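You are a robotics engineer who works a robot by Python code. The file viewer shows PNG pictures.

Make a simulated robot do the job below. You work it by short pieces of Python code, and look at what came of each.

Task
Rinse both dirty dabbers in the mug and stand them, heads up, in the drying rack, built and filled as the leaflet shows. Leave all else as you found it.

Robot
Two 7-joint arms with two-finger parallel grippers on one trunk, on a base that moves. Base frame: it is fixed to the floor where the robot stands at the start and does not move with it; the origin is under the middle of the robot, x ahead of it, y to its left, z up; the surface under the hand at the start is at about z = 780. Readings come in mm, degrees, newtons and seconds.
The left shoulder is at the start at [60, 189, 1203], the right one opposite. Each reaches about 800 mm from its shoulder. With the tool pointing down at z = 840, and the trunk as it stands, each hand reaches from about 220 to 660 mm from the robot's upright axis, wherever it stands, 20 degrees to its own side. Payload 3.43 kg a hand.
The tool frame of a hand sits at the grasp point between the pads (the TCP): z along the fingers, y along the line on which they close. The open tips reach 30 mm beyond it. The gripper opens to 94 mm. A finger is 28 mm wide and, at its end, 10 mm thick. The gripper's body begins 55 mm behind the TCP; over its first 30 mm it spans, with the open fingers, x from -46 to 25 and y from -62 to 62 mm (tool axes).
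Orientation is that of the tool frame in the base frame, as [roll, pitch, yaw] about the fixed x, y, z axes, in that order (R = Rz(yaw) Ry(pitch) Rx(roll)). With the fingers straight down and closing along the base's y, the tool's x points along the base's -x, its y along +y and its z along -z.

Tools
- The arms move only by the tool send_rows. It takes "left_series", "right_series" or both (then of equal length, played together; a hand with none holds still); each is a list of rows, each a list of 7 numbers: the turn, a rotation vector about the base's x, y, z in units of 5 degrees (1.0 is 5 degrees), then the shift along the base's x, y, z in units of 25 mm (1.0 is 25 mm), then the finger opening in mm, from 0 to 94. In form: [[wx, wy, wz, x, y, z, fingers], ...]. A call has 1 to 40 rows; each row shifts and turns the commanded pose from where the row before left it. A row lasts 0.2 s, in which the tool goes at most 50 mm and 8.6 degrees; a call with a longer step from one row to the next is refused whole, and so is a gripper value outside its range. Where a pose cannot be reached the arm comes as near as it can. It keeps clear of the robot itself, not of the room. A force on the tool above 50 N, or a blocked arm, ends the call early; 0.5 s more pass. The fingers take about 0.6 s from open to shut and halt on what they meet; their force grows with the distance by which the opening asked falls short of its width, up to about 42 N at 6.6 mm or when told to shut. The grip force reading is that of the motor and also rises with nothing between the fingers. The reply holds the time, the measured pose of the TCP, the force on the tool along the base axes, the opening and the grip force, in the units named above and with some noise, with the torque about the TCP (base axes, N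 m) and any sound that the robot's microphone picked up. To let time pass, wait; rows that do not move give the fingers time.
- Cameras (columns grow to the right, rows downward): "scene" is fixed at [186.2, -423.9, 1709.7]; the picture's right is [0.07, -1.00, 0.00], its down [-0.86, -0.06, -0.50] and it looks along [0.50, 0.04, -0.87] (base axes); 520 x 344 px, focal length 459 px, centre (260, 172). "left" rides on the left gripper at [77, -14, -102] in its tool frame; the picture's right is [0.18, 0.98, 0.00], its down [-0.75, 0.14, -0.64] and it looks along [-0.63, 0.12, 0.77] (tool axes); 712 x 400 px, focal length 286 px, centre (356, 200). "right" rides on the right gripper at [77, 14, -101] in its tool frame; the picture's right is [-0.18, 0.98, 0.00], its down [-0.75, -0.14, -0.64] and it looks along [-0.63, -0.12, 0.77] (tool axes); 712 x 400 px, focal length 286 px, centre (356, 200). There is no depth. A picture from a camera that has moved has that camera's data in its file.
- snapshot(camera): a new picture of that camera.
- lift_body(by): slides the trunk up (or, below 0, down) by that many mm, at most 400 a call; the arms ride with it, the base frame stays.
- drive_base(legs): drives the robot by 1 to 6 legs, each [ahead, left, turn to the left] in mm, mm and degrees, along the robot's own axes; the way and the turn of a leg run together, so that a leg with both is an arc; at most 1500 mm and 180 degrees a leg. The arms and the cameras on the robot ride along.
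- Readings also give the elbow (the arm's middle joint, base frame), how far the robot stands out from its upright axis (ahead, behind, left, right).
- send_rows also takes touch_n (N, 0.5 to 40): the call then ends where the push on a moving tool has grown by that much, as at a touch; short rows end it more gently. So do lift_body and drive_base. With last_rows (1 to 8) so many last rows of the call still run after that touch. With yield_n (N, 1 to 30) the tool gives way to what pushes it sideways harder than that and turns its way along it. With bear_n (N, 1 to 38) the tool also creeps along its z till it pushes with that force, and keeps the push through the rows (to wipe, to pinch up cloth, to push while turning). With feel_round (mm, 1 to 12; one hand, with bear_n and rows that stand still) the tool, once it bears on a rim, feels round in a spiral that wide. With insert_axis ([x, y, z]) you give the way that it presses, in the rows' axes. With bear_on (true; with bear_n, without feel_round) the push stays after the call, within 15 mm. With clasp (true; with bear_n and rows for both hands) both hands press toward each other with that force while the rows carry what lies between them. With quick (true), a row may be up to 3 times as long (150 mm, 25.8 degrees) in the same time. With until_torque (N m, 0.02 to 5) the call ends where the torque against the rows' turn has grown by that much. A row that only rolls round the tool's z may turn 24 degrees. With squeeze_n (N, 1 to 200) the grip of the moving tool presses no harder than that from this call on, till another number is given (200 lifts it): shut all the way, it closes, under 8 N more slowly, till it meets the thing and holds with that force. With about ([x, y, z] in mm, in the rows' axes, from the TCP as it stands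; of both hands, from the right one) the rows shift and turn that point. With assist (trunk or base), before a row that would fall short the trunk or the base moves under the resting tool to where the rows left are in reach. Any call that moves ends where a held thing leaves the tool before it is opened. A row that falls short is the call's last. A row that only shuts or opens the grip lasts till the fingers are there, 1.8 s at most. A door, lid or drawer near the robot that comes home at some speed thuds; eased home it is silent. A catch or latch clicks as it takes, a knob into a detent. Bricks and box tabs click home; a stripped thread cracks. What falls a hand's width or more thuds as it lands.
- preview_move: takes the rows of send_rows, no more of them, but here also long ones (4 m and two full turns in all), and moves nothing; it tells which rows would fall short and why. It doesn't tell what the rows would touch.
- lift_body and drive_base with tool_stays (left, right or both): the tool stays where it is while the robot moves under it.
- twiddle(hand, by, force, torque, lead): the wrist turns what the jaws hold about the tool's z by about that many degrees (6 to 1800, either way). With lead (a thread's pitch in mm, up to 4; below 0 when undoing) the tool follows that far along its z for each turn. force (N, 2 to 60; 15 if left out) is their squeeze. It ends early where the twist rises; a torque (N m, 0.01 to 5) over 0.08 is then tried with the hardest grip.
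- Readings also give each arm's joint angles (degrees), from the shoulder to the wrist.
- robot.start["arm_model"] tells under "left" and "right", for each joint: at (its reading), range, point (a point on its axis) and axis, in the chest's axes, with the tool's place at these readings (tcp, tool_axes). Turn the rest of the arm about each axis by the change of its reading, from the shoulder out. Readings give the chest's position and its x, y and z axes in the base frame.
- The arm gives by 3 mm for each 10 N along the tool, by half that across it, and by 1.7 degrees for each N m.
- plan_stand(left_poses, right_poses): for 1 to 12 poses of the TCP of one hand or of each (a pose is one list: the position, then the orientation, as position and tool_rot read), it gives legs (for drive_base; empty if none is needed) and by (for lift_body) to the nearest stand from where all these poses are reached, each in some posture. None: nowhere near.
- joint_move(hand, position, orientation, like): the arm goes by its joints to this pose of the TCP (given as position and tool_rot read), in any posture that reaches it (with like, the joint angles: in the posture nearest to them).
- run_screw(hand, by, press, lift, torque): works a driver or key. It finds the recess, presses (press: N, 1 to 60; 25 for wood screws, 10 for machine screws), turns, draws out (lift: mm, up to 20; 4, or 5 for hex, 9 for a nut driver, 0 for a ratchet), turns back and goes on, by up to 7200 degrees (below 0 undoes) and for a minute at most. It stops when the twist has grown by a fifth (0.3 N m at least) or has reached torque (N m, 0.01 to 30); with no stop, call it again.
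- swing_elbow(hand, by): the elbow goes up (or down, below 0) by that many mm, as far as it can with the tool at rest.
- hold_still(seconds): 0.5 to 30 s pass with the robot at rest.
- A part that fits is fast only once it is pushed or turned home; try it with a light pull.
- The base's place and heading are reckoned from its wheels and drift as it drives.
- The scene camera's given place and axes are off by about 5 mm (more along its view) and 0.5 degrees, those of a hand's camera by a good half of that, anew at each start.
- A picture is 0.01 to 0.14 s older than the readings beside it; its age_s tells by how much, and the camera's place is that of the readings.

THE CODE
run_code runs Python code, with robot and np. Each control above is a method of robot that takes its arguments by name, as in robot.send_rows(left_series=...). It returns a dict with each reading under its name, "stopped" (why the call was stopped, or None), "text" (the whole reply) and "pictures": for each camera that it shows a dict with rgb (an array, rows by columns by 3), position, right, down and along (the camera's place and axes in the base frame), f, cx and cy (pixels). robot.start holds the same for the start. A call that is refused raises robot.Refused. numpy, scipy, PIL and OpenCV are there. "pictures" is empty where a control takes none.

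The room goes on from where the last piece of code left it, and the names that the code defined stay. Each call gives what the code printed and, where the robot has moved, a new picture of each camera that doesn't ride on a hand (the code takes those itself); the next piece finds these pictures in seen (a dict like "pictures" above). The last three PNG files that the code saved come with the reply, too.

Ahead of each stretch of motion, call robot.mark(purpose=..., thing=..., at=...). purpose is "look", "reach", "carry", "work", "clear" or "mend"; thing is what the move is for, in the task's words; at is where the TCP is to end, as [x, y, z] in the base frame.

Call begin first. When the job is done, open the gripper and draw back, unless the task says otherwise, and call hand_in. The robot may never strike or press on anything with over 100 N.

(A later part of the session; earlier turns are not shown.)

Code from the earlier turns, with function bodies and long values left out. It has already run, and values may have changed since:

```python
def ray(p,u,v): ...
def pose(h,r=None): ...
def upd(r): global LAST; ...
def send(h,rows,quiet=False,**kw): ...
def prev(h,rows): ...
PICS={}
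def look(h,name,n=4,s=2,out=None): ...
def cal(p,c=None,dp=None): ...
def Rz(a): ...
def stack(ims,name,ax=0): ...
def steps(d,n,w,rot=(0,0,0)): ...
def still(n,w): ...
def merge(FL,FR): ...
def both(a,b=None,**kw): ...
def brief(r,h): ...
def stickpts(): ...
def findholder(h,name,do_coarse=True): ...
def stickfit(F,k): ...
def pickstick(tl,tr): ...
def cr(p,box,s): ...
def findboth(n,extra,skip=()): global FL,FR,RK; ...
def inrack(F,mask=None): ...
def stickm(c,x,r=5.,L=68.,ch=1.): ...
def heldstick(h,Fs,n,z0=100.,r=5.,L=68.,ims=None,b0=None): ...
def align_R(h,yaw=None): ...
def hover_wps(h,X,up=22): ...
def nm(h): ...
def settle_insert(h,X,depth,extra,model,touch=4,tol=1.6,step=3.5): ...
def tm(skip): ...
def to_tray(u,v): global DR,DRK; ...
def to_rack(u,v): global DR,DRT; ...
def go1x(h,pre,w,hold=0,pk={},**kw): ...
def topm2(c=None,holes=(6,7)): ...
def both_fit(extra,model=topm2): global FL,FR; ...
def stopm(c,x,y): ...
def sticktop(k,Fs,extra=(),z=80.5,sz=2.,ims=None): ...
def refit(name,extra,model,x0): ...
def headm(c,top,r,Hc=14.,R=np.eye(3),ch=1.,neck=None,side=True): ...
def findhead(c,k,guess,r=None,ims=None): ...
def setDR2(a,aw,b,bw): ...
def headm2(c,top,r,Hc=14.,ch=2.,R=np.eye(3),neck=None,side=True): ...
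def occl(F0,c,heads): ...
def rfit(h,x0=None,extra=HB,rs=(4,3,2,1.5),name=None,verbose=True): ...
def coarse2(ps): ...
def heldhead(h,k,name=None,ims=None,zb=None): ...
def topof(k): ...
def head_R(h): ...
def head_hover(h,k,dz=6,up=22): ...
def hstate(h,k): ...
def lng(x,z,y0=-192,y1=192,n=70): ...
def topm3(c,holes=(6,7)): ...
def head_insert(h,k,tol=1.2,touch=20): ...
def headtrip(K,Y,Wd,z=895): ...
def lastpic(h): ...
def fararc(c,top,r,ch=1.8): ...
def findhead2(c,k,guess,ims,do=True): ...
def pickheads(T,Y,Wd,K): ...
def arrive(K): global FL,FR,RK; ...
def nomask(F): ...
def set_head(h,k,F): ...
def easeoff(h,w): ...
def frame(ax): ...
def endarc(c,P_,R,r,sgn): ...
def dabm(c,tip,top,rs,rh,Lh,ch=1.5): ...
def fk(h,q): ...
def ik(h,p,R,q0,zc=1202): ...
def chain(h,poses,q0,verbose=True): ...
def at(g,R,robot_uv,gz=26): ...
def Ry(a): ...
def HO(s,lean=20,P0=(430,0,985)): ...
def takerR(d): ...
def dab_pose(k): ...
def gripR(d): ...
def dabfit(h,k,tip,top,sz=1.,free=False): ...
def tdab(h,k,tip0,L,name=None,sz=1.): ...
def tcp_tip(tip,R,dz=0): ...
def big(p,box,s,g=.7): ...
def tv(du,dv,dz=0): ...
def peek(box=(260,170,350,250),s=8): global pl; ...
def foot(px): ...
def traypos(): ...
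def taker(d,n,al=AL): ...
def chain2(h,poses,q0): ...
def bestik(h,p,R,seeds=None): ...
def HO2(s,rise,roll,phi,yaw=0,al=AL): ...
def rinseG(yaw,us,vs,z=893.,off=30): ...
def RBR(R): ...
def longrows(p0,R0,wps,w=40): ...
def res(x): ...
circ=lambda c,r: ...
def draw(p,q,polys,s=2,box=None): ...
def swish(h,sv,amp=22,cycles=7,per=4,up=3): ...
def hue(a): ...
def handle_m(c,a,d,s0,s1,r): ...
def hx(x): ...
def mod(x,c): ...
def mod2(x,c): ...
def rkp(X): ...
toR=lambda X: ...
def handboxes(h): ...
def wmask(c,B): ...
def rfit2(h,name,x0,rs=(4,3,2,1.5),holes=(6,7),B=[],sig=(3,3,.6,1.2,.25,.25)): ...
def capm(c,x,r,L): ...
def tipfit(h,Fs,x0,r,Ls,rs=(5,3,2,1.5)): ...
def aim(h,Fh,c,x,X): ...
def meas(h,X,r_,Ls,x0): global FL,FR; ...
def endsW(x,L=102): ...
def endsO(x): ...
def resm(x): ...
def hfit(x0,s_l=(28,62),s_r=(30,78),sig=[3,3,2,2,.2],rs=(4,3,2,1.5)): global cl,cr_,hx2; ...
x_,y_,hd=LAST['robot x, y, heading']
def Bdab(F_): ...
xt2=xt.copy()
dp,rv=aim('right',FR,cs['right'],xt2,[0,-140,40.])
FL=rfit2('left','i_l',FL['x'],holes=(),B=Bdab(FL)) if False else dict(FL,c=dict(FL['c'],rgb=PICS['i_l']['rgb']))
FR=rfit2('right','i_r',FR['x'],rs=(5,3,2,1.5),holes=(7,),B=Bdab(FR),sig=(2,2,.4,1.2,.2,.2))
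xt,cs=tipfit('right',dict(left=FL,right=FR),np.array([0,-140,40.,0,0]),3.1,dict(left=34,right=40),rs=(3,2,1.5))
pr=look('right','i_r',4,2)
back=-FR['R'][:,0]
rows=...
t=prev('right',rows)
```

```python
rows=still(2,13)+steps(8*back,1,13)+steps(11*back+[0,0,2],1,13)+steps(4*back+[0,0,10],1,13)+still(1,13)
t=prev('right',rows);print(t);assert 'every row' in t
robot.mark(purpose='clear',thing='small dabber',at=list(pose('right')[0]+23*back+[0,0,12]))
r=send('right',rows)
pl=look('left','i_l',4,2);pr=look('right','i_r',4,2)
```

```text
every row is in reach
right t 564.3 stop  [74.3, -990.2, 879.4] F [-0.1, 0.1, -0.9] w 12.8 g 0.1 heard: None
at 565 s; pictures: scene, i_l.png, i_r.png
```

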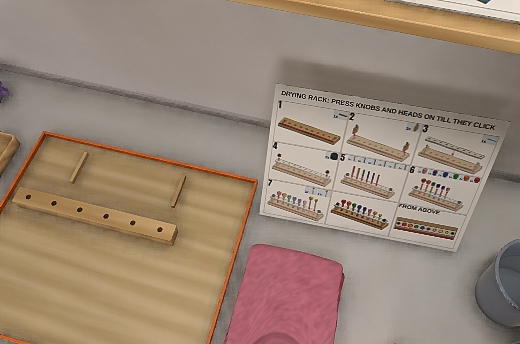

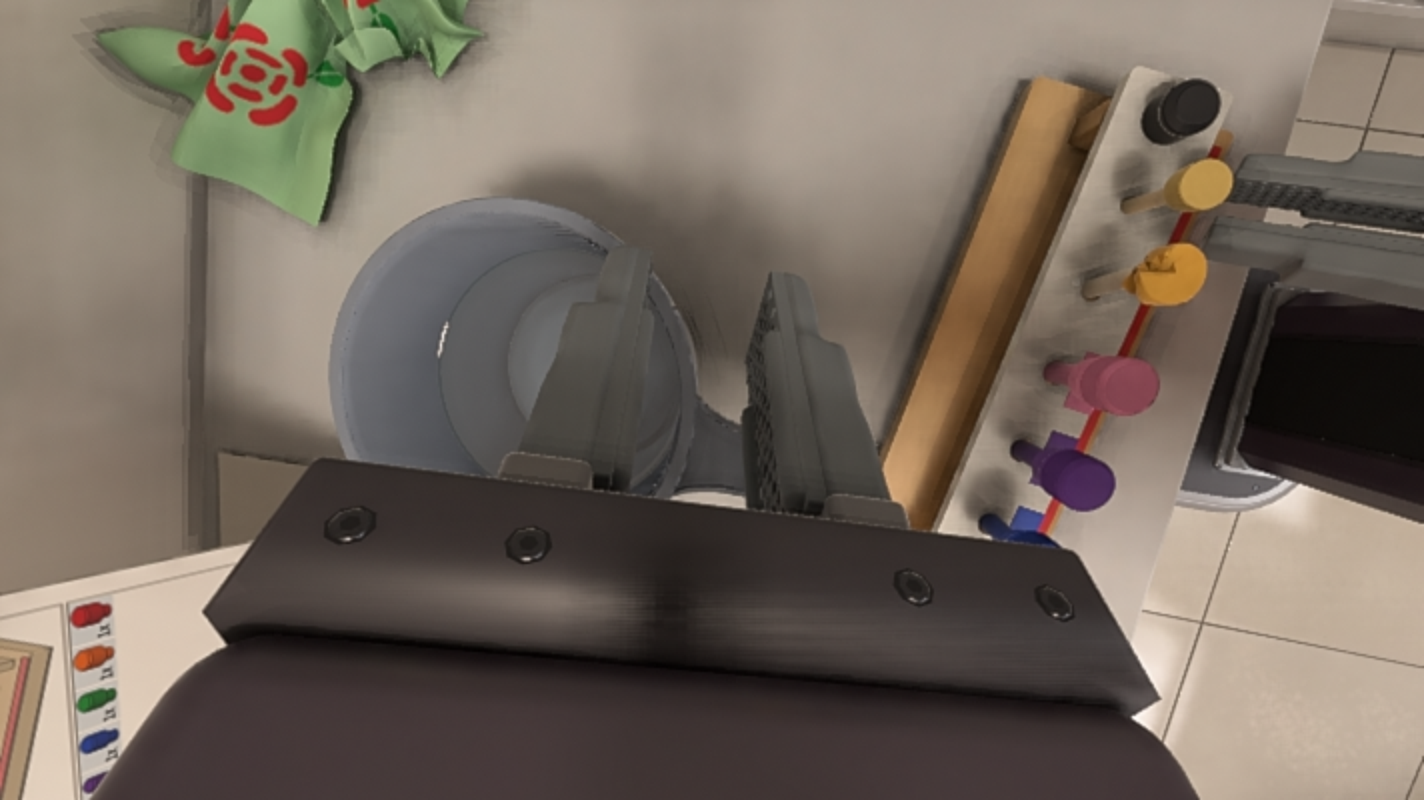

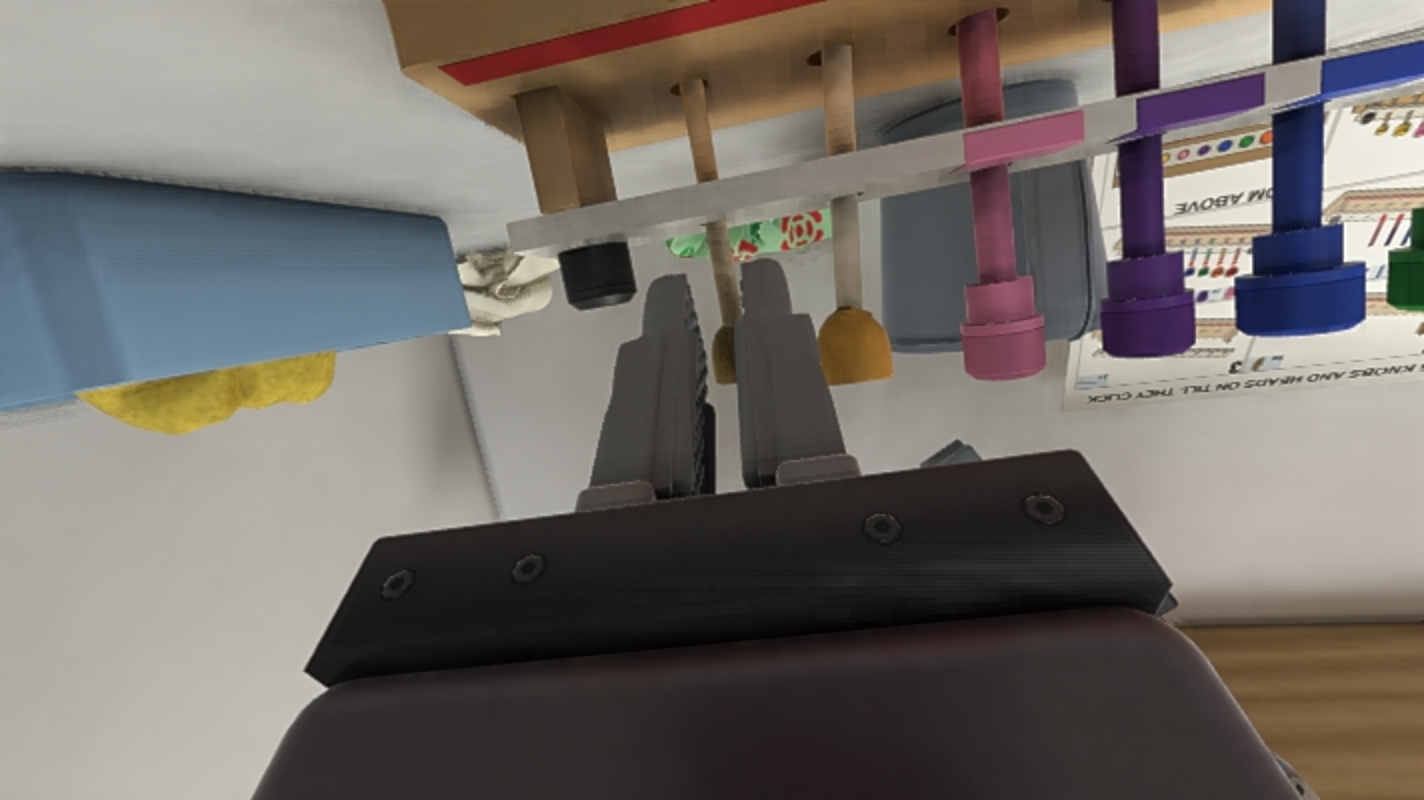

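```python
bk=Rz(-hd)@back*230
robot.mark(purpose='clear',thing='drying rack',at=list(pose('right')[0]+230*back))
r=upd(robot.drive_base(legs=[[float(bk[0]),float(bk[1]),0.]]));print(r['stopped'],r['robot x, y, heading'])
r=both(still(1,80))
pl=look('left','f_l',6,2);pr=look('right','f_r',6,2)
stack([cr(pr,(300,60,712,260),4)[::-1,::-1]],'a.png')
```

```text
None [-477.1, -748.1, -14.5]
left t 567.6 stop  [90.5, -873.4, 1002.4] F [-0.07, 0.07, -0.18] w 79.5 g 0.1 heard: None
right t 567.6 stop  [-132.7, -896.6, 881.0] F [-0.18, -0.11, 0.31] w 79.9 g 0.0 heard: None
at 568 s; pictures: scene, f_l.png, f_r.png, a.png
```

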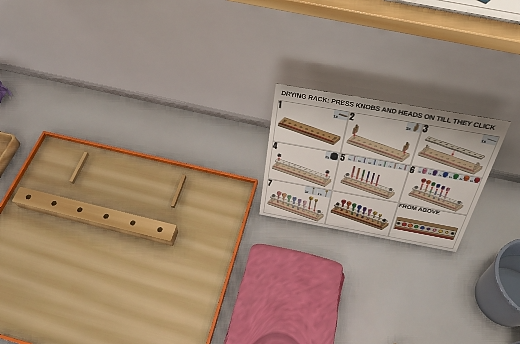

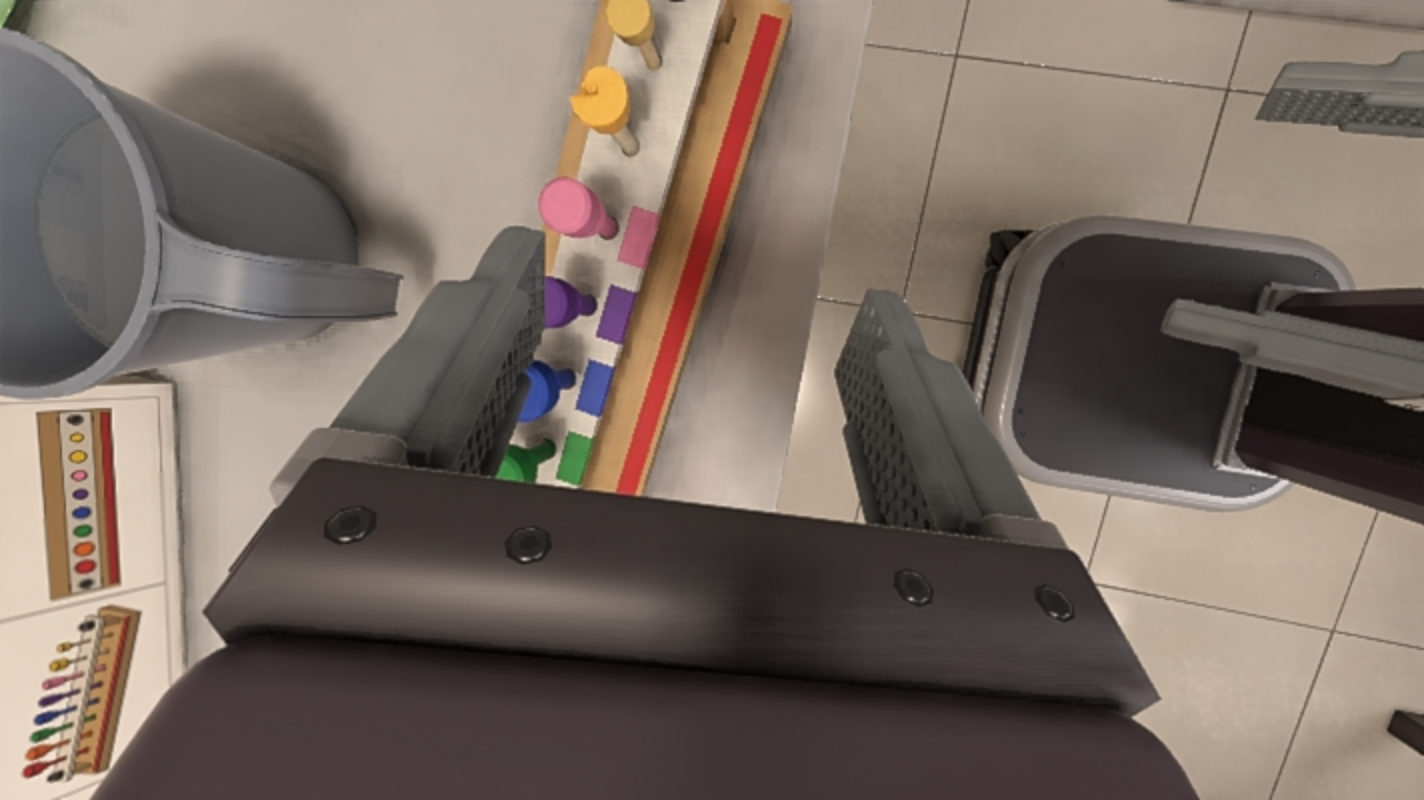

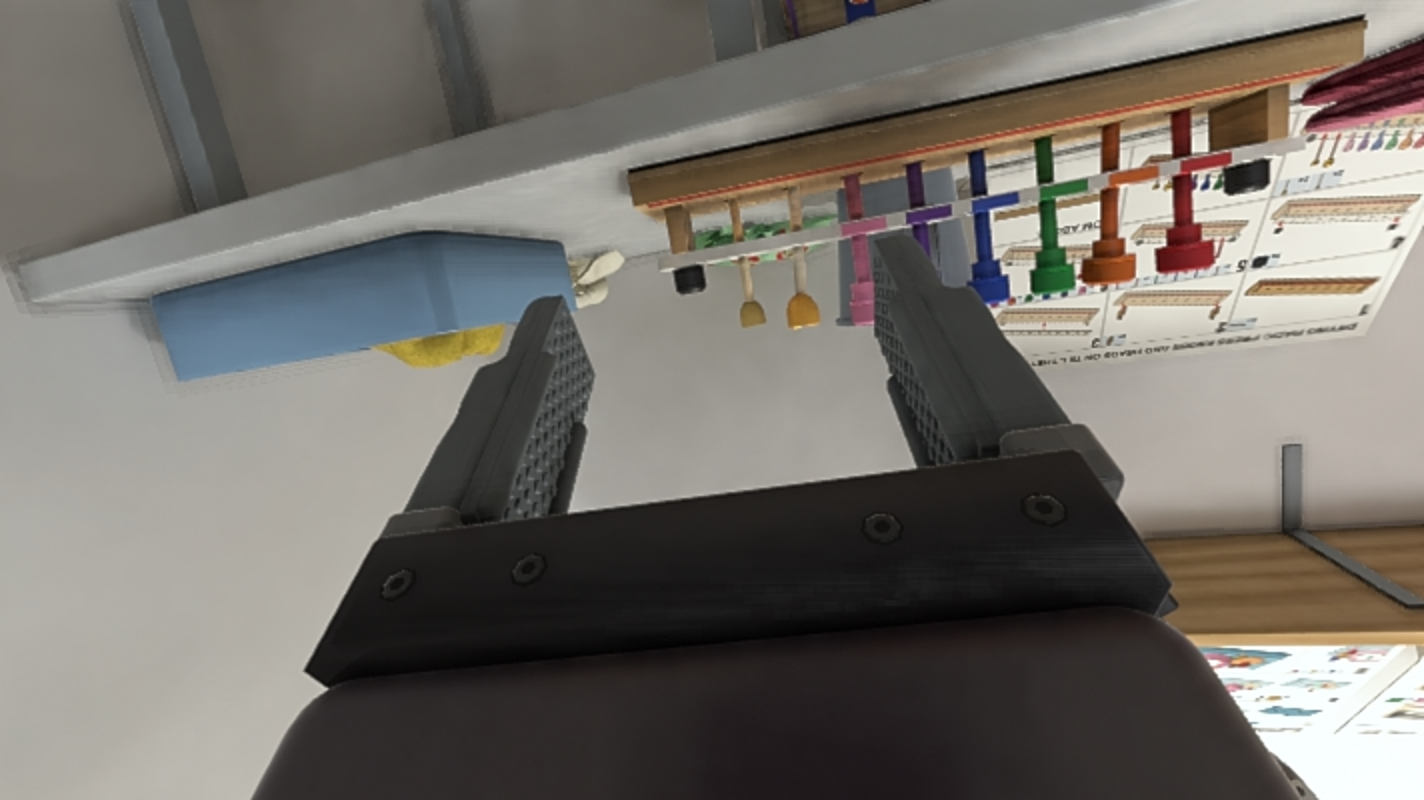

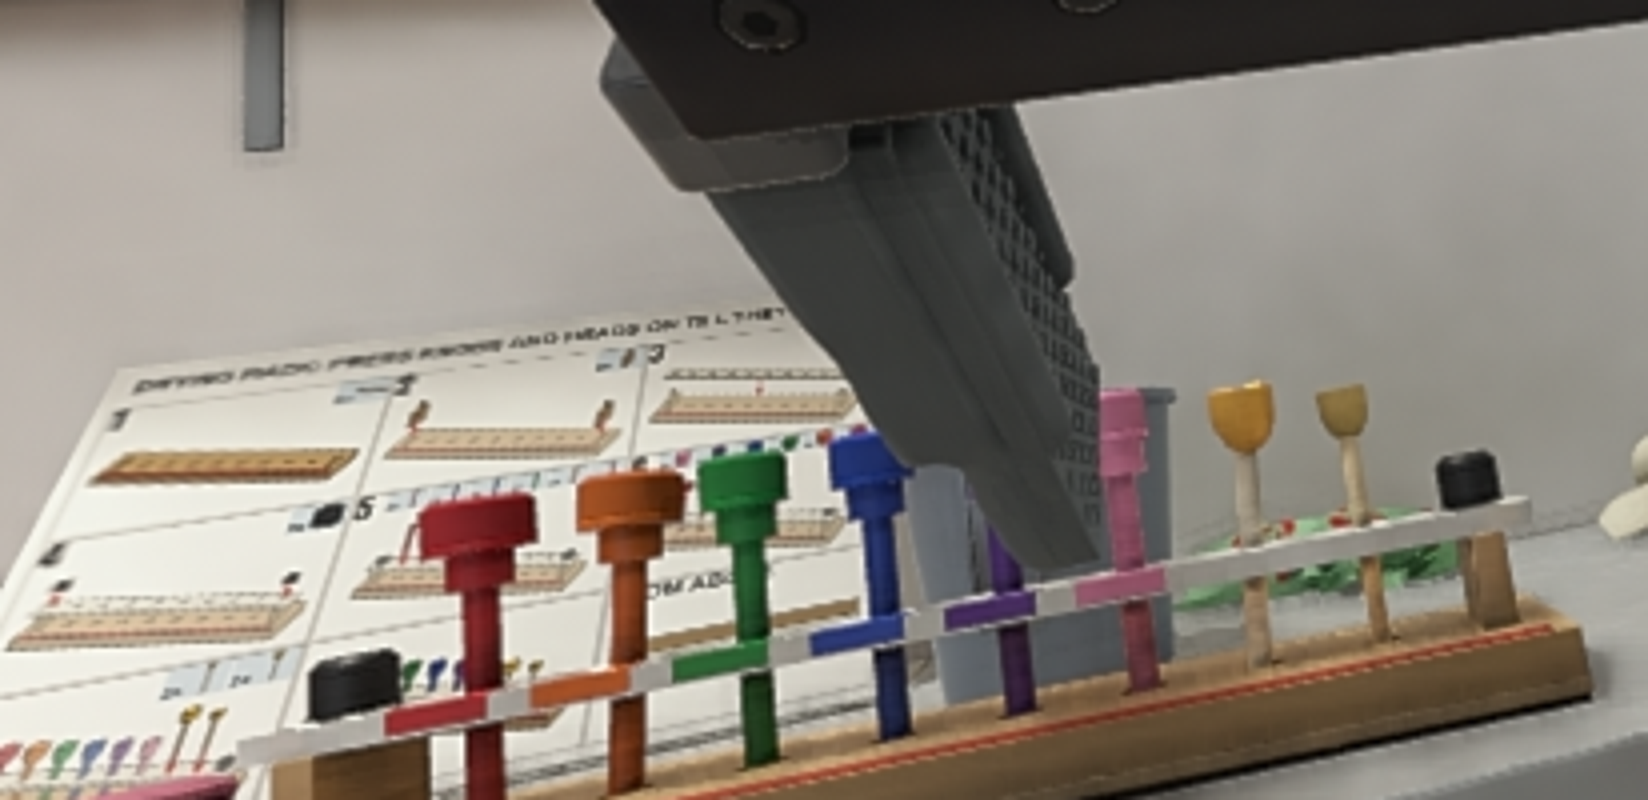

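```python
pl=look('left','f_l',12,2,'x.png');A=pl['rgb'].astype(float)
def col(u,v,r): 
    c=A[v-r:v+r+1,u-r:u+r+1].reshape(-1,3).mean(0);return np.round(c),round((c[0]-c[1])/(c[0]-c[2]),2),round((c[0]-c[2])/c[0],2)
print('small head',col(314,8,3),'big head',col(303,50,3))
print('leaflet small',col(38,219,1),'leaflet big',col(39,228,1))
stack([cr(pl,(270,0,350,85),9),cr(pl,(15,200,65,255),14)],'a.png',1)
c=cal(PICS['f_r']);x0=FR['x'].copy()
FRf=rfit2('right','f_r',x0,rs=(8,5,3,2,1.5),holes=(),sig=(6,6,1,1.5,.2,.2));q=inrack(FRf)
for n,px in(('big top',(803,328)),('small top',(753,326)),('pink top',(862,325))):
    o,d_=ray(q,px[0]/2,px[1]/2);print(n,np.round(o+d_*(-o[0]/d_[0])))
```

```text
small head (array([221., 176.,  95.]), np.float64(0.36), np.float64(0.57)) big head (array([243., 182.,  81.]), np.float64(0.38), np.float64(0.67))
leaflet small (array([178., 140.,  61.]), np.float64(0.32), np.float64(0.66)) leaflet big (array([203., 156.,  48.]), np.float64(0.3), np.float64(0.77))
fit [ 188.89 -889.19  -25.56  802.37   -0.14    0.65] n 427 med 0.33 inl 0.63
big top [   0. -105.   95.]
small top [   0. -140.   88.]
pink top [  0. -63. 100.]
at 568 s; pictures: x.png, a.png
```

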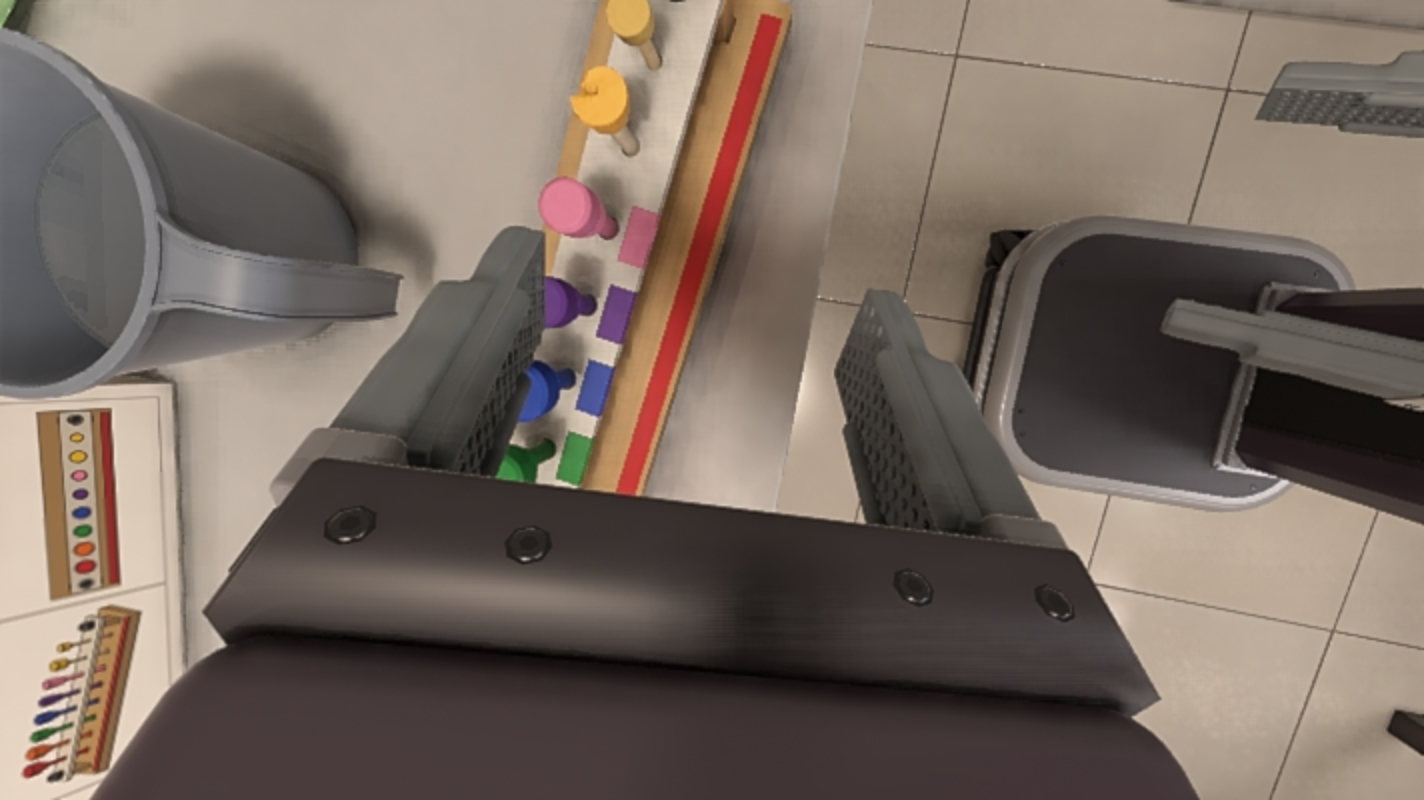

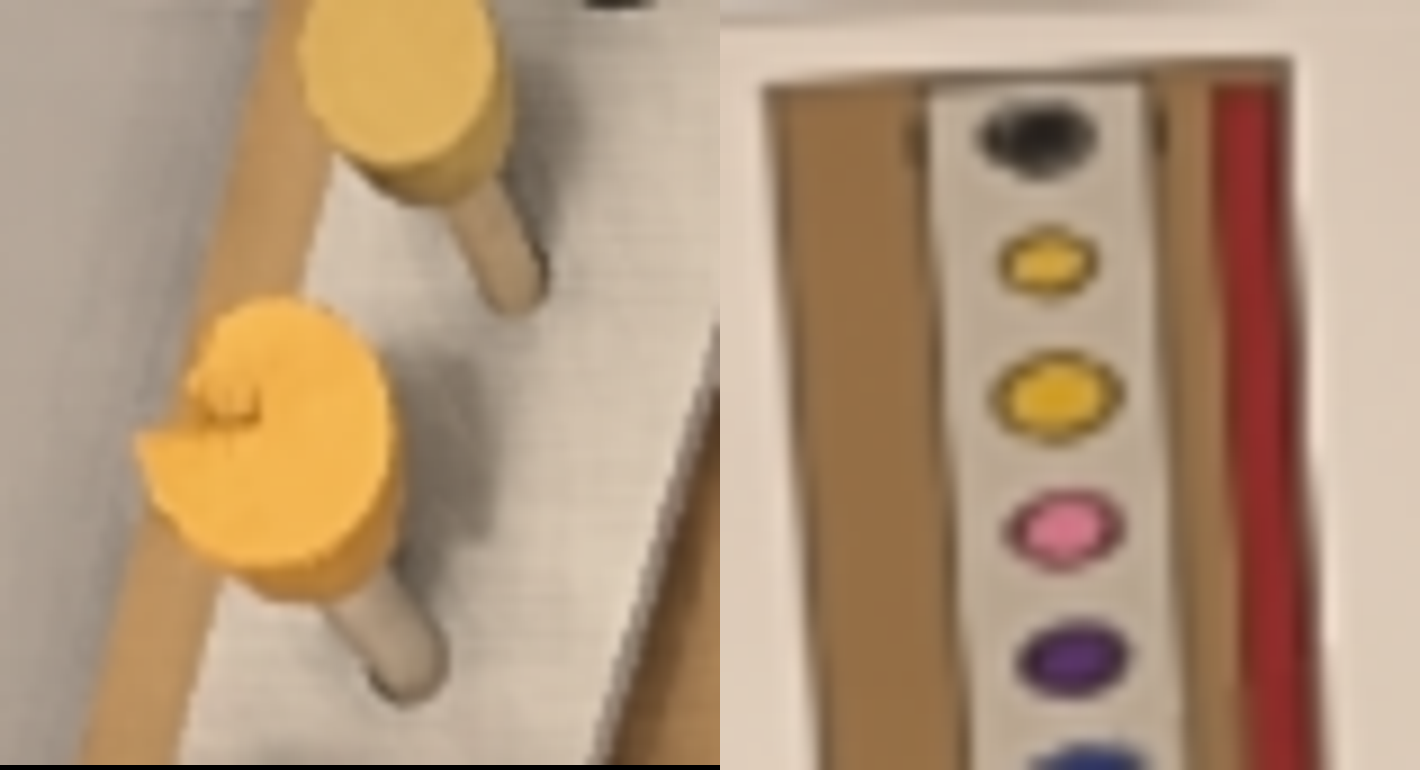

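Request:
hand_in()

```text
Handed in.
```

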